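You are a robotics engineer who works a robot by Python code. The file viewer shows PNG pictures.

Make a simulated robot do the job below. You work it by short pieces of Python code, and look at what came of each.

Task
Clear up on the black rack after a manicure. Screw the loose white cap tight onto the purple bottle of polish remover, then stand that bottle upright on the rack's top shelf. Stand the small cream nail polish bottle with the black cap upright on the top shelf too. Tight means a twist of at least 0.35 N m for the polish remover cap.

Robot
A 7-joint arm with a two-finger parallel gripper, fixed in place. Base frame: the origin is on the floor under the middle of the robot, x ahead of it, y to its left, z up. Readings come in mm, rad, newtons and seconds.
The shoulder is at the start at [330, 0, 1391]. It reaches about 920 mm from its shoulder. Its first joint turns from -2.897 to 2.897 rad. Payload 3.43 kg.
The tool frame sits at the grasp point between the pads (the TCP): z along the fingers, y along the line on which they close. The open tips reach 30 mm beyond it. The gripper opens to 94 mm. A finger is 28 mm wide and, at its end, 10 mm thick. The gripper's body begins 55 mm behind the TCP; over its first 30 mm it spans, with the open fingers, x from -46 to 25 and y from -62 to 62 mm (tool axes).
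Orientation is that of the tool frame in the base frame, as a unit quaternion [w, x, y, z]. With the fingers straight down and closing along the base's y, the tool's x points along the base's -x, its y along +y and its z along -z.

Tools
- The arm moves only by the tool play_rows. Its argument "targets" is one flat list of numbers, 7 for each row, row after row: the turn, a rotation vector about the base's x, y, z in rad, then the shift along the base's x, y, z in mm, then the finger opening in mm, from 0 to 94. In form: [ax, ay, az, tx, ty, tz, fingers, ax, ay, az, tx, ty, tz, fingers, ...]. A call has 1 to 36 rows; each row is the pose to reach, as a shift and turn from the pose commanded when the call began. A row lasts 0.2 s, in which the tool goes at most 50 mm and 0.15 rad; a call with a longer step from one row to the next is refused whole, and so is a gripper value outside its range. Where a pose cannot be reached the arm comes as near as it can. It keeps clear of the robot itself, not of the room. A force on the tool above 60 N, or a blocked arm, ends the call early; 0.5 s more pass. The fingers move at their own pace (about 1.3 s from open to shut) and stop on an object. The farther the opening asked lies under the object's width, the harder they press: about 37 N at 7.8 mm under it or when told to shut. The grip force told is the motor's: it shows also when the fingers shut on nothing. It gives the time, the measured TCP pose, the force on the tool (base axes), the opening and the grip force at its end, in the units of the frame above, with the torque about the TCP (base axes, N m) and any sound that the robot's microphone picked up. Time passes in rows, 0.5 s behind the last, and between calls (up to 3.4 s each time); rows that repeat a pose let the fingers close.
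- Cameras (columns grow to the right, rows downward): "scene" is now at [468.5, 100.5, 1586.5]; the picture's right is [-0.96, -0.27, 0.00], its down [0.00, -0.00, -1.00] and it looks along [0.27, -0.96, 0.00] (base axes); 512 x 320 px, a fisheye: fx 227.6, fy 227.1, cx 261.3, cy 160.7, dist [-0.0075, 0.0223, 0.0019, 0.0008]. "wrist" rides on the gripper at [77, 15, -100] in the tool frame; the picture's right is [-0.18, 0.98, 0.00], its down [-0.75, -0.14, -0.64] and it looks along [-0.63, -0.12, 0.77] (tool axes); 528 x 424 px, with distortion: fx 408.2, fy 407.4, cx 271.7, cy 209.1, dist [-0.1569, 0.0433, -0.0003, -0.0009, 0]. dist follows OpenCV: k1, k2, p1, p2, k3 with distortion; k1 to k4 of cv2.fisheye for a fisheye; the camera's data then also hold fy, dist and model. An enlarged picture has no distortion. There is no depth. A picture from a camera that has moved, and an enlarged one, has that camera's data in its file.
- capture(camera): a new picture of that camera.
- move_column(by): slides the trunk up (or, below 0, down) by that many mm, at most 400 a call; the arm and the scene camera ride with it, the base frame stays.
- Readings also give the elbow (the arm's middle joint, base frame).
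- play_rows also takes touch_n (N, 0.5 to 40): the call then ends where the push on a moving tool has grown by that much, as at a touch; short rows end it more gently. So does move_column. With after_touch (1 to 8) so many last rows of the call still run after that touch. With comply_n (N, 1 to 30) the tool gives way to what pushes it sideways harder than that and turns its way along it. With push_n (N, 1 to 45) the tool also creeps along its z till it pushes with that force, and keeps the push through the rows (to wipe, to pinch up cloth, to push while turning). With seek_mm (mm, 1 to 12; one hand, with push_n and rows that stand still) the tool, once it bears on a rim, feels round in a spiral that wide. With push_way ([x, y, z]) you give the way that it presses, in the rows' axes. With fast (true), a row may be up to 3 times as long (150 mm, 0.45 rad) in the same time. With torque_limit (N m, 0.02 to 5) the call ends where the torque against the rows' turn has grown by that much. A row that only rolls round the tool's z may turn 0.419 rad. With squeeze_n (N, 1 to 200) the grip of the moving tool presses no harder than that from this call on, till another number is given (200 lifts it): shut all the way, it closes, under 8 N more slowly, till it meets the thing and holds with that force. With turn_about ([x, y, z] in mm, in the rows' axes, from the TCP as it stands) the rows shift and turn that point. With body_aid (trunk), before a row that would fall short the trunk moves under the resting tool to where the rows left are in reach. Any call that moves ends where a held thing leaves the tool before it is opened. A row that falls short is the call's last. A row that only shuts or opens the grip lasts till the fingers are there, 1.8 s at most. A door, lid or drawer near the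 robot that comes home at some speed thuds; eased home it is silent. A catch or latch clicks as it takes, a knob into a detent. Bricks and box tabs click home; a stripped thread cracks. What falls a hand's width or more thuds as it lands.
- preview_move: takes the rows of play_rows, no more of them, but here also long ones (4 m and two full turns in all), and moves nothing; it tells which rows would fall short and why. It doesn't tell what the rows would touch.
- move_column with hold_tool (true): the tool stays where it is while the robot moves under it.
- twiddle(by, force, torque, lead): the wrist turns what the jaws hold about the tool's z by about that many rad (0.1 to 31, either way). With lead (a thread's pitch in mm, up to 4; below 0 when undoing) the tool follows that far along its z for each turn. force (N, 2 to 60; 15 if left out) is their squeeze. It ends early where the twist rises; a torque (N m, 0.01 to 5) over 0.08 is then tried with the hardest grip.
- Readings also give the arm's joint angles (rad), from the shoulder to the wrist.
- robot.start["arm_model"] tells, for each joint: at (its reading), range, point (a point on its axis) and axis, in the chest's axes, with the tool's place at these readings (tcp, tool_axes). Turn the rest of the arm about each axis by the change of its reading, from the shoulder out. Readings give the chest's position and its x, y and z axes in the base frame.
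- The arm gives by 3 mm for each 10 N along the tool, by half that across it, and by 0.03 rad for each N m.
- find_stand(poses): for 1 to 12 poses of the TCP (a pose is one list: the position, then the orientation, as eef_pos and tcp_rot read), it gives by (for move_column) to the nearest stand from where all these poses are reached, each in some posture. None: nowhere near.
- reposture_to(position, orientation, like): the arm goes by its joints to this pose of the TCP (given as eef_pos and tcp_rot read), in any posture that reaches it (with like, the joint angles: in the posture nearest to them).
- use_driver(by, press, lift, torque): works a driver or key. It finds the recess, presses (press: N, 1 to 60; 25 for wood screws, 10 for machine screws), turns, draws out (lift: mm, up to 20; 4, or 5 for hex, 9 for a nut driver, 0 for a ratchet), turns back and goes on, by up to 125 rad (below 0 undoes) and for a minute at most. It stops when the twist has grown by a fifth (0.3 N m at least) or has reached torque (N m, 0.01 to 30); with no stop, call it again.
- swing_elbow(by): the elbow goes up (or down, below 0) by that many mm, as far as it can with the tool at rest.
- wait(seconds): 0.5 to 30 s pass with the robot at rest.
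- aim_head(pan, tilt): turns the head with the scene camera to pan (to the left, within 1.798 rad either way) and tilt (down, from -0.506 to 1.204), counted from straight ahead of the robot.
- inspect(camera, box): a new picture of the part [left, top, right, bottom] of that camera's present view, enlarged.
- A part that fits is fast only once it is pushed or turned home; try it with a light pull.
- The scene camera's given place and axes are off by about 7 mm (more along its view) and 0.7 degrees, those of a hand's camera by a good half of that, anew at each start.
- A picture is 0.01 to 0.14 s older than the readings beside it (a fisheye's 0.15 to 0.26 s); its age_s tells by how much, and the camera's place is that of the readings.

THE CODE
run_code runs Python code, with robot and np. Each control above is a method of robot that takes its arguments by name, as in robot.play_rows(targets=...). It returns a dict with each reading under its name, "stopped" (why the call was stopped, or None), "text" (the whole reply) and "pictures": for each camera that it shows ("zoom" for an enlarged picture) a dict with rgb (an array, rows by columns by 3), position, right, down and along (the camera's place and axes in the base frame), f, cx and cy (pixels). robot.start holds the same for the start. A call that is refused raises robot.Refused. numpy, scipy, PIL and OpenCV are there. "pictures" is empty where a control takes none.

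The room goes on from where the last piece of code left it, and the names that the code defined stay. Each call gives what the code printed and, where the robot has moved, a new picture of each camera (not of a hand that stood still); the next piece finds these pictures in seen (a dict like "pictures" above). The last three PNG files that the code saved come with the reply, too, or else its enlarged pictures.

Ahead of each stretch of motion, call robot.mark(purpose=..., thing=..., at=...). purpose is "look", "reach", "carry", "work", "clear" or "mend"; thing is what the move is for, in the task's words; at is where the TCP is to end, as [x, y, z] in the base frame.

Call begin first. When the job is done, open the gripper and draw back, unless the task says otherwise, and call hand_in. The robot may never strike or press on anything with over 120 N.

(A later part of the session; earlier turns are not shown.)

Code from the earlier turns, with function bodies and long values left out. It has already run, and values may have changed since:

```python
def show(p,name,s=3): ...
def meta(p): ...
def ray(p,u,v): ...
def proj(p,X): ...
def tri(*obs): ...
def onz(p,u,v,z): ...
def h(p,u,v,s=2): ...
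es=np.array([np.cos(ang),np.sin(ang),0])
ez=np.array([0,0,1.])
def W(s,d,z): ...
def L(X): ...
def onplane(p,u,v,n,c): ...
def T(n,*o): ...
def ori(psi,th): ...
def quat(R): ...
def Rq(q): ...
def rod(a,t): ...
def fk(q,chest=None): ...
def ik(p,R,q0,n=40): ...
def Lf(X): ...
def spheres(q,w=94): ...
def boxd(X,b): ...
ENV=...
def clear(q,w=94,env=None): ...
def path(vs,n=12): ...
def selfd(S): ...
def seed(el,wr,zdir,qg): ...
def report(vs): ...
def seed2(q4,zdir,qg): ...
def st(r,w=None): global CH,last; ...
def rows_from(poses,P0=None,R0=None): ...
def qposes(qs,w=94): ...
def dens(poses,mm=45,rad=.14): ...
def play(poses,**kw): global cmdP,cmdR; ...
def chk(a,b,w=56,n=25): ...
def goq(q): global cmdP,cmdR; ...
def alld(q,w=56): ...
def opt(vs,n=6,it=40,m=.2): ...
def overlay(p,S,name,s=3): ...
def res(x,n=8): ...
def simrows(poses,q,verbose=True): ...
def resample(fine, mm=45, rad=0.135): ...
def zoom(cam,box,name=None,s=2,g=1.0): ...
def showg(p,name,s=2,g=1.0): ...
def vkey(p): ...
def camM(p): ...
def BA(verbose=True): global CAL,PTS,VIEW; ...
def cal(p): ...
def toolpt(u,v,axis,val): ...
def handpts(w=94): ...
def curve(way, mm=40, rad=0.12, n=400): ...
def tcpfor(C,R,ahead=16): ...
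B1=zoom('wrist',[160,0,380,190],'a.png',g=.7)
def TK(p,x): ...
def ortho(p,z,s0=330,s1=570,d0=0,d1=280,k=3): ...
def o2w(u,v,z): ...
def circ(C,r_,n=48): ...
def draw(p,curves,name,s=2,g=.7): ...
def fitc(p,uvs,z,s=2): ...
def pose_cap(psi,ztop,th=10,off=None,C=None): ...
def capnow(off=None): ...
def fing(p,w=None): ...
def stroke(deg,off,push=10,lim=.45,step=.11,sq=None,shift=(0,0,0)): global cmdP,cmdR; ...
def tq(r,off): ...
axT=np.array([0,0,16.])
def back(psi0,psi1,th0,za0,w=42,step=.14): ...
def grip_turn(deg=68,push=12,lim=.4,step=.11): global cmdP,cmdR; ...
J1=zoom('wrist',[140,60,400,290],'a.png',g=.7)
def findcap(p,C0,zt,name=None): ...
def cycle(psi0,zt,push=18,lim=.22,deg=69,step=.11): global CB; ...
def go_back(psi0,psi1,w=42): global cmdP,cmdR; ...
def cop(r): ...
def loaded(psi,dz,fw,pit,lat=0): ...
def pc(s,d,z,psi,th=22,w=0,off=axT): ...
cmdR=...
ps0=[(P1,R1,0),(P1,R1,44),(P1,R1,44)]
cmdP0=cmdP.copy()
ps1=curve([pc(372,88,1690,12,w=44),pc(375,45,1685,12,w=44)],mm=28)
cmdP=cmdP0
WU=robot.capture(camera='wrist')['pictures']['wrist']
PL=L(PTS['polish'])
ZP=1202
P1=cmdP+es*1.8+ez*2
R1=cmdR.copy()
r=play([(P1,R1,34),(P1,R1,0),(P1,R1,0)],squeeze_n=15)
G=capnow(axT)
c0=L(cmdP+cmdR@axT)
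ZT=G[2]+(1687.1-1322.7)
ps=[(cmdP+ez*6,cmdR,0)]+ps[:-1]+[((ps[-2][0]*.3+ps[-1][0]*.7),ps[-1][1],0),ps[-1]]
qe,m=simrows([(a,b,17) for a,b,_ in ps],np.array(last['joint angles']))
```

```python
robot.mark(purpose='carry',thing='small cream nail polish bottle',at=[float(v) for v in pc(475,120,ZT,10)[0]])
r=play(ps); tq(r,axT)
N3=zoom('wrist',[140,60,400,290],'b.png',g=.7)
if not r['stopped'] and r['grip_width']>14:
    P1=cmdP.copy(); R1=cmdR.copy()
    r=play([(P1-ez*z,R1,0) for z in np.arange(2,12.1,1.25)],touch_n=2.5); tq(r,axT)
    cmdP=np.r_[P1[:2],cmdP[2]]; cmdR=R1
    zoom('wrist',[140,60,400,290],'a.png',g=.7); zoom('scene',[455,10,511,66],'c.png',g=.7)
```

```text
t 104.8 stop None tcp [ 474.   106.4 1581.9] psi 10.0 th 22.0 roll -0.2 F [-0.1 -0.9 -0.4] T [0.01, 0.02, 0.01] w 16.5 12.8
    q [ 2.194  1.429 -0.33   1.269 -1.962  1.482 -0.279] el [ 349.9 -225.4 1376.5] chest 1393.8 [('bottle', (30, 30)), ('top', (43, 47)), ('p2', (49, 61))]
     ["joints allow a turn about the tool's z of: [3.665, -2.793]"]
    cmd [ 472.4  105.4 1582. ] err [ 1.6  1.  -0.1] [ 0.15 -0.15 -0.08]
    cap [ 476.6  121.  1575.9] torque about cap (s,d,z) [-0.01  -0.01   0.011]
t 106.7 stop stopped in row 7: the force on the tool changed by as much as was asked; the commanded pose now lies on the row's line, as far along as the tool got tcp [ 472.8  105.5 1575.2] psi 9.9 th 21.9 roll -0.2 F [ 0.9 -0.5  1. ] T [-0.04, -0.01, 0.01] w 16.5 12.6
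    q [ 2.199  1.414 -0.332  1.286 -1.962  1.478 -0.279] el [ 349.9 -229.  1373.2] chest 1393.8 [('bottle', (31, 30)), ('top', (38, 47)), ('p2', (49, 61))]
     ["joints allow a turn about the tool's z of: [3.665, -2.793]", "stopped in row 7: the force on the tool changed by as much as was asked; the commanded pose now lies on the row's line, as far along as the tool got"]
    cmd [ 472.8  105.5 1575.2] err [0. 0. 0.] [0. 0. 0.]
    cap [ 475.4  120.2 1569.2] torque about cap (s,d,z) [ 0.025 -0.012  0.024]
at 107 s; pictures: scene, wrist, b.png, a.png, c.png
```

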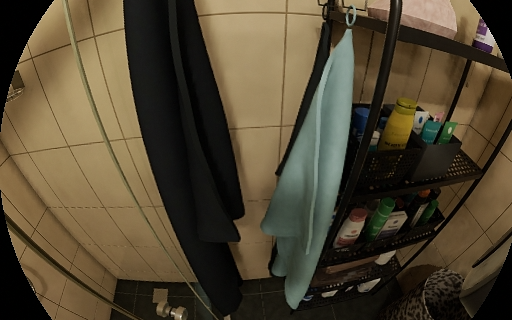

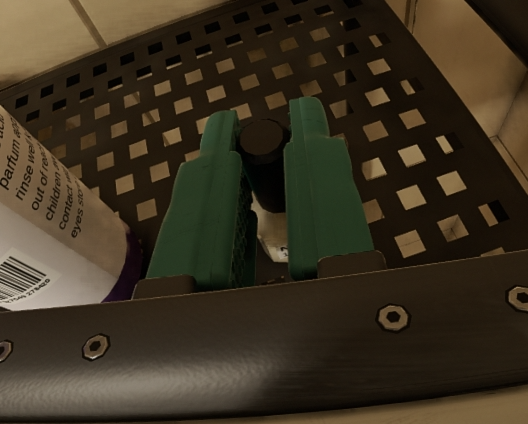

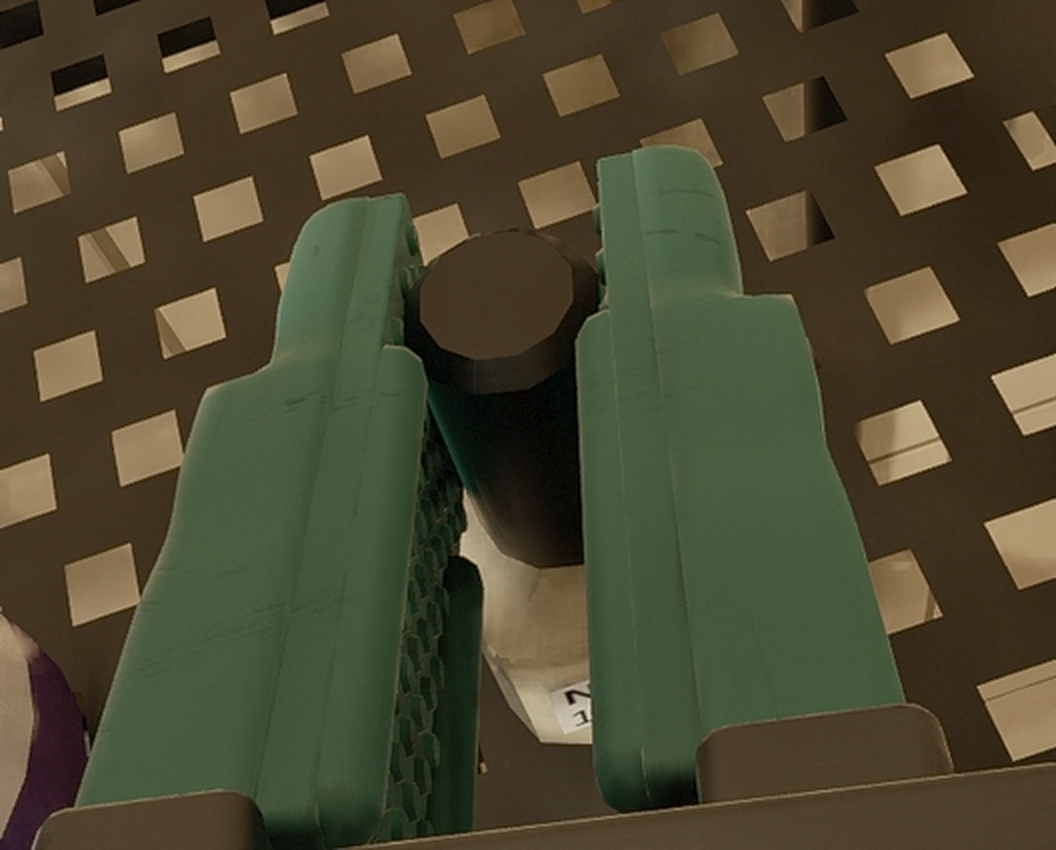

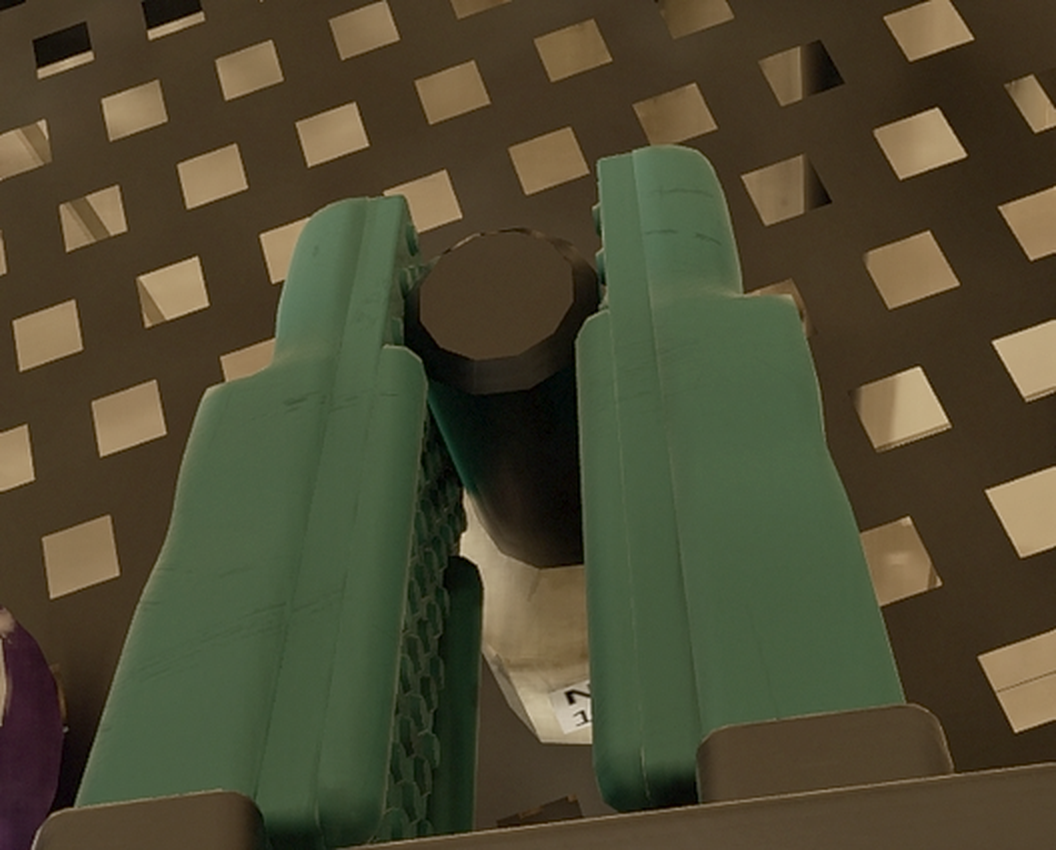

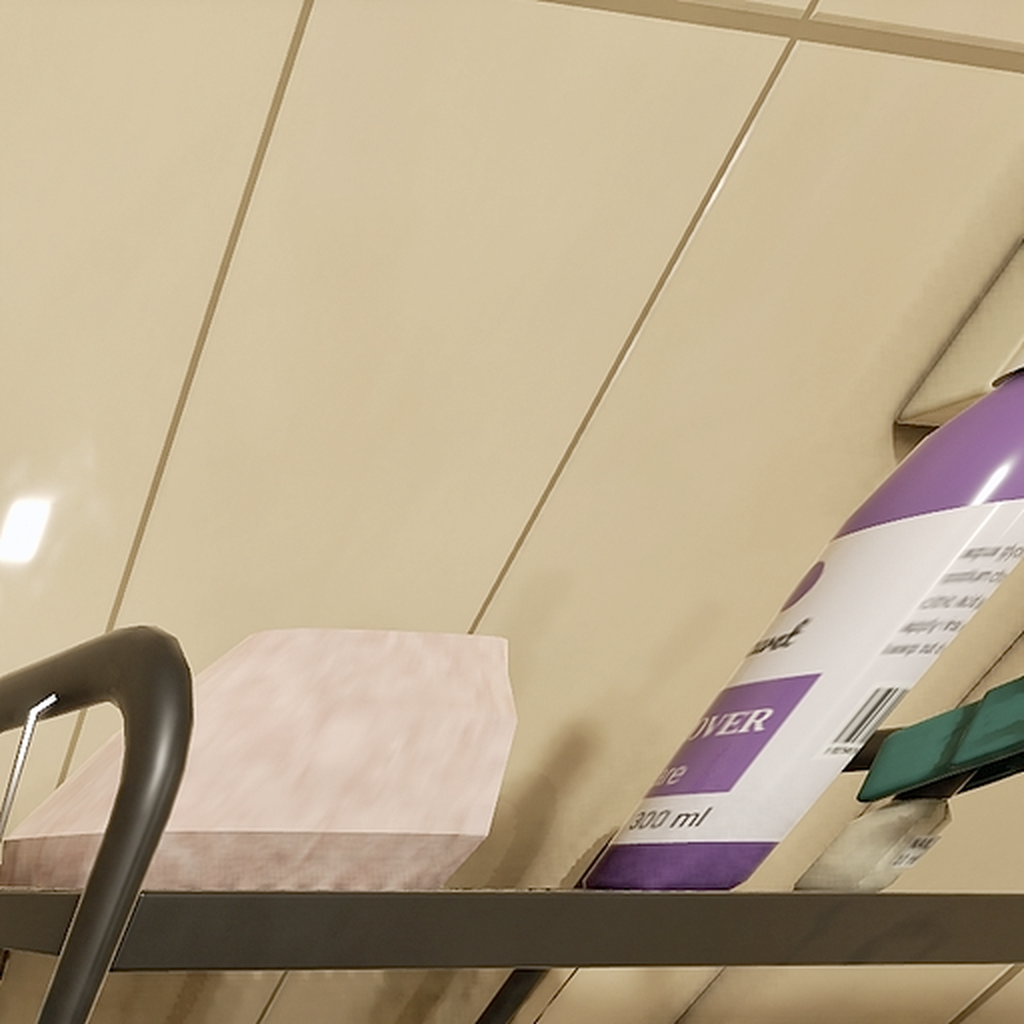

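```python
end=pc(455,-50,1660,10,w=70)
robot.mark(purpose='clear',thing='small cream nail polish bottle',at=[float(v) for v in end[0]])
ps=[(cmdP,cmdR,38),(cmdP,cmdR,38)]+curve([pc(469,80,1585,10,w=38),pc(464,30,1610,10,w=38),end],mm=35)
qe,m=simrows(ps,np.array(last['joint angles']))
r=play(ps)
WF=robot.capture(camera='wrist')['pictures']['wrist']; WF['cam']='wrist'
draw(WF,[circ(W(380,129,1513.2),27),circ(W(380,129,1674),16),circ(W(474.3,120,1582.5),6.5),circ(W(474.3,120,1513.2),13)],'a.png')
zoom('scene',[475,5,511,70],'b.png',g=.8); zoom('scene',[385,85,485,185],'c.png',g=.7);
```

```text
sim end [ 2.42  1.55 -0.17  1.33 -1.77  1.74 -0.23] [ 359.7 -318.5 1424.9] {'bottle': 29, 'column': 29}
t 109.4 stop None tcp [ 451.7  -64.2 1665. ] psi 10.0 th 21.9 roll -0.3 F [-0.2 -0.2 -0.3] T [-0.03, 0.01, -0.02] w 69.5 0.0
    q [ 2.431  1.555 -0.187  1.333 -1.749  1.728 -0.223] el [ 359.5 -322.5 1427.3] chest 1393.7 [('p2', (122, 47)), ('h2', (122, 47)), ('bottle', (128, 14))]
     ["joints allow a turn about the tool's z of: [3.316, -2.793]"]
    cmd [ 452.4  -64.6 1666. ] err [-0.7  0.4 -1. ] [ 0.07 -0.29 -0.09]
at 109 s; pictures: scene, wrist, a.png, b.png, c.png
```

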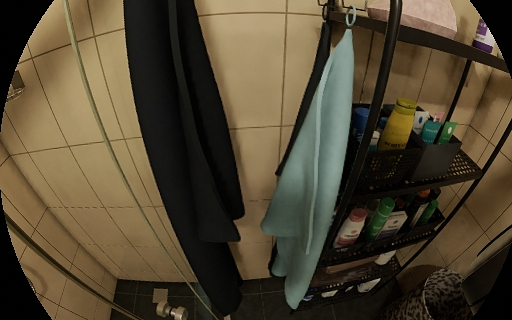

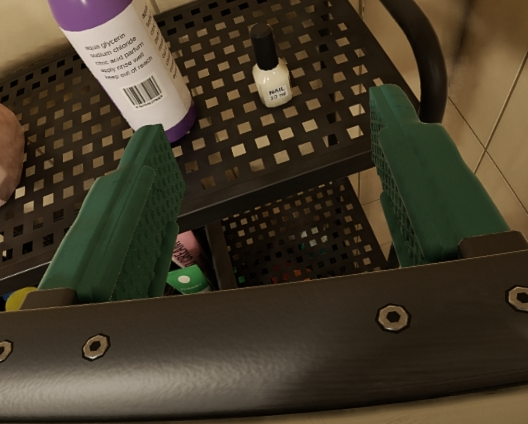

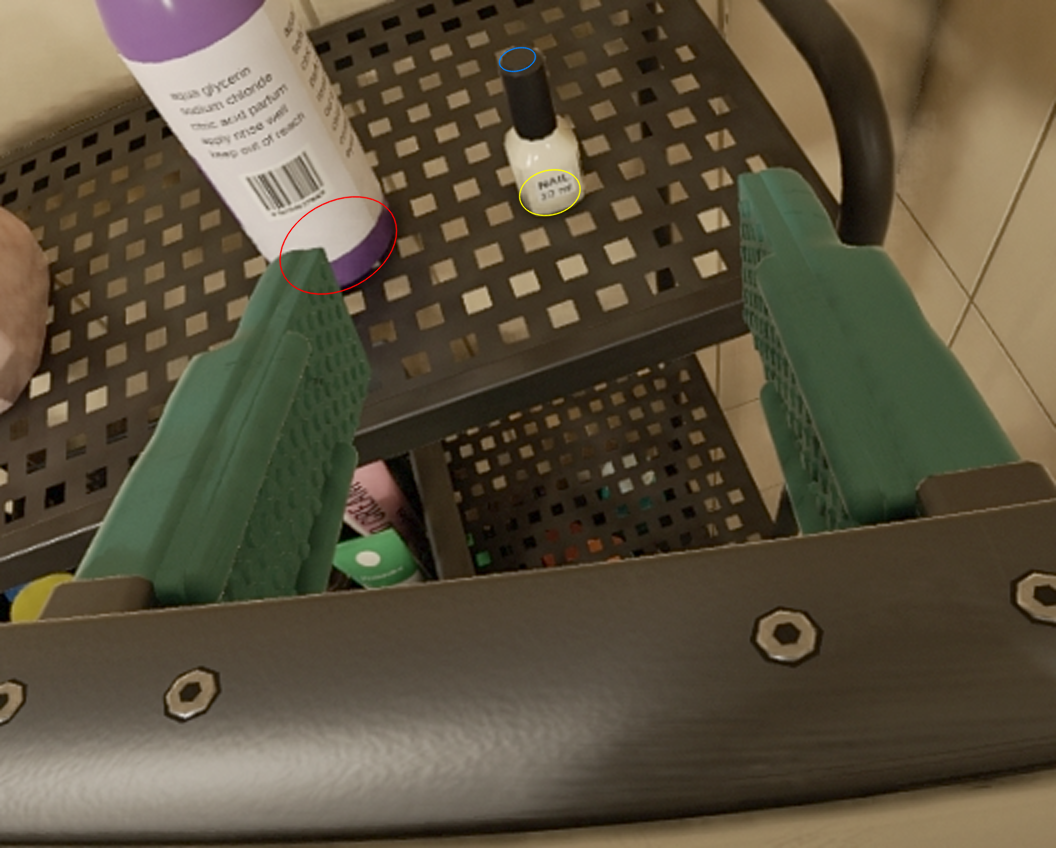

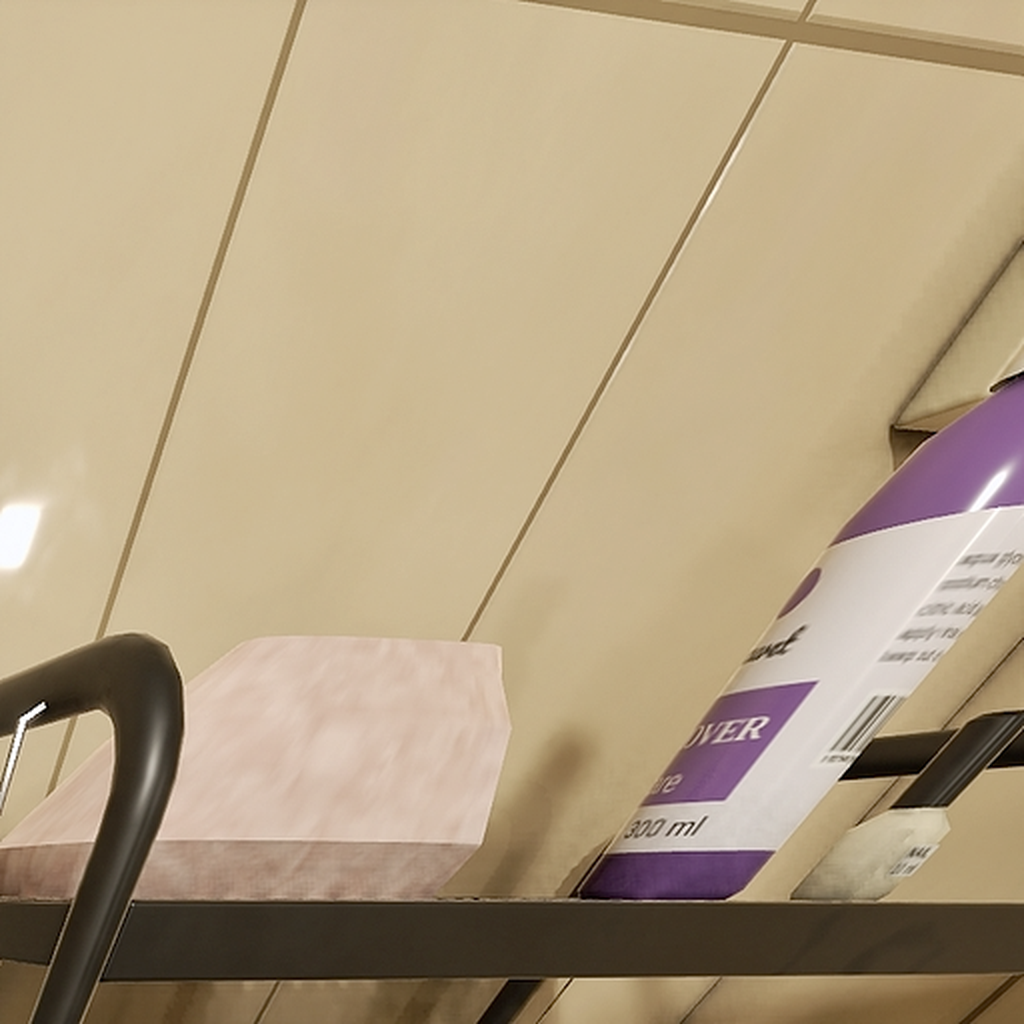

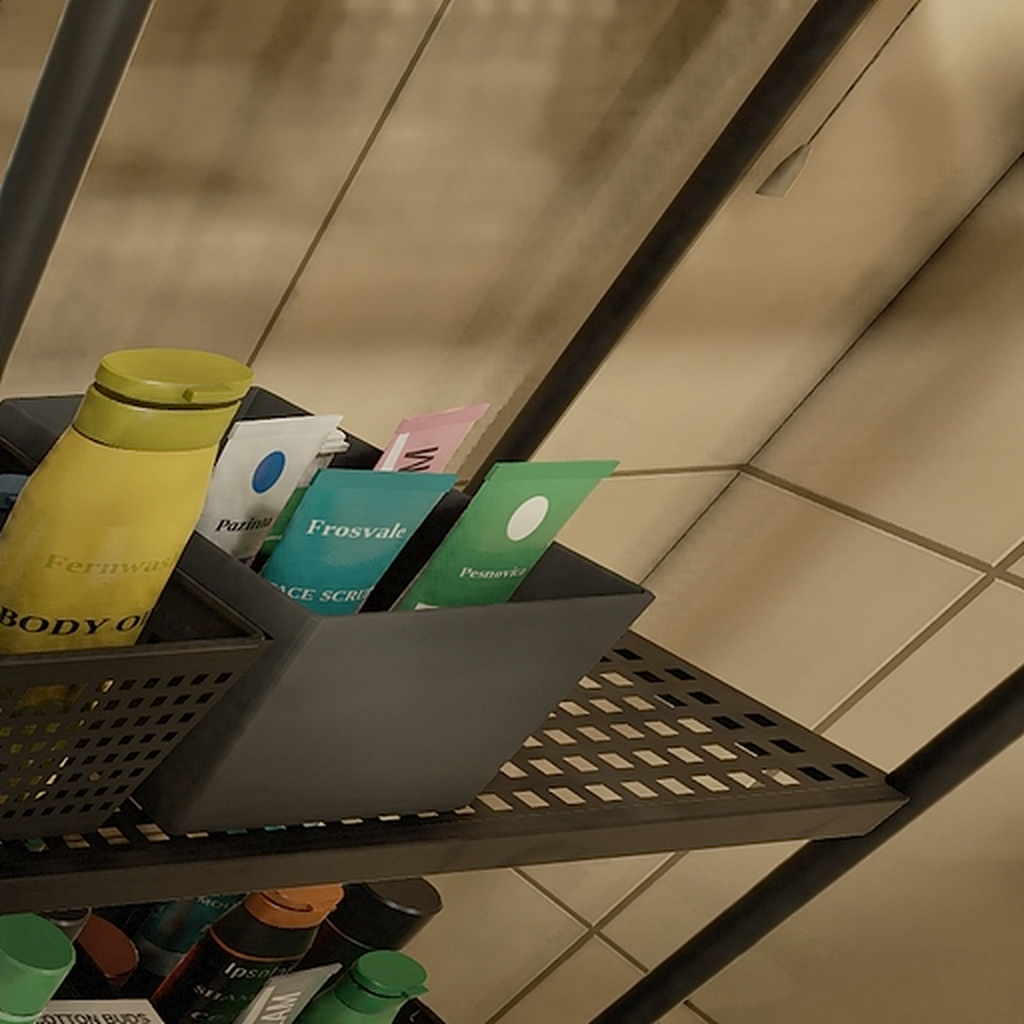

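Request:
hand_in()

```text
Handed in.
```

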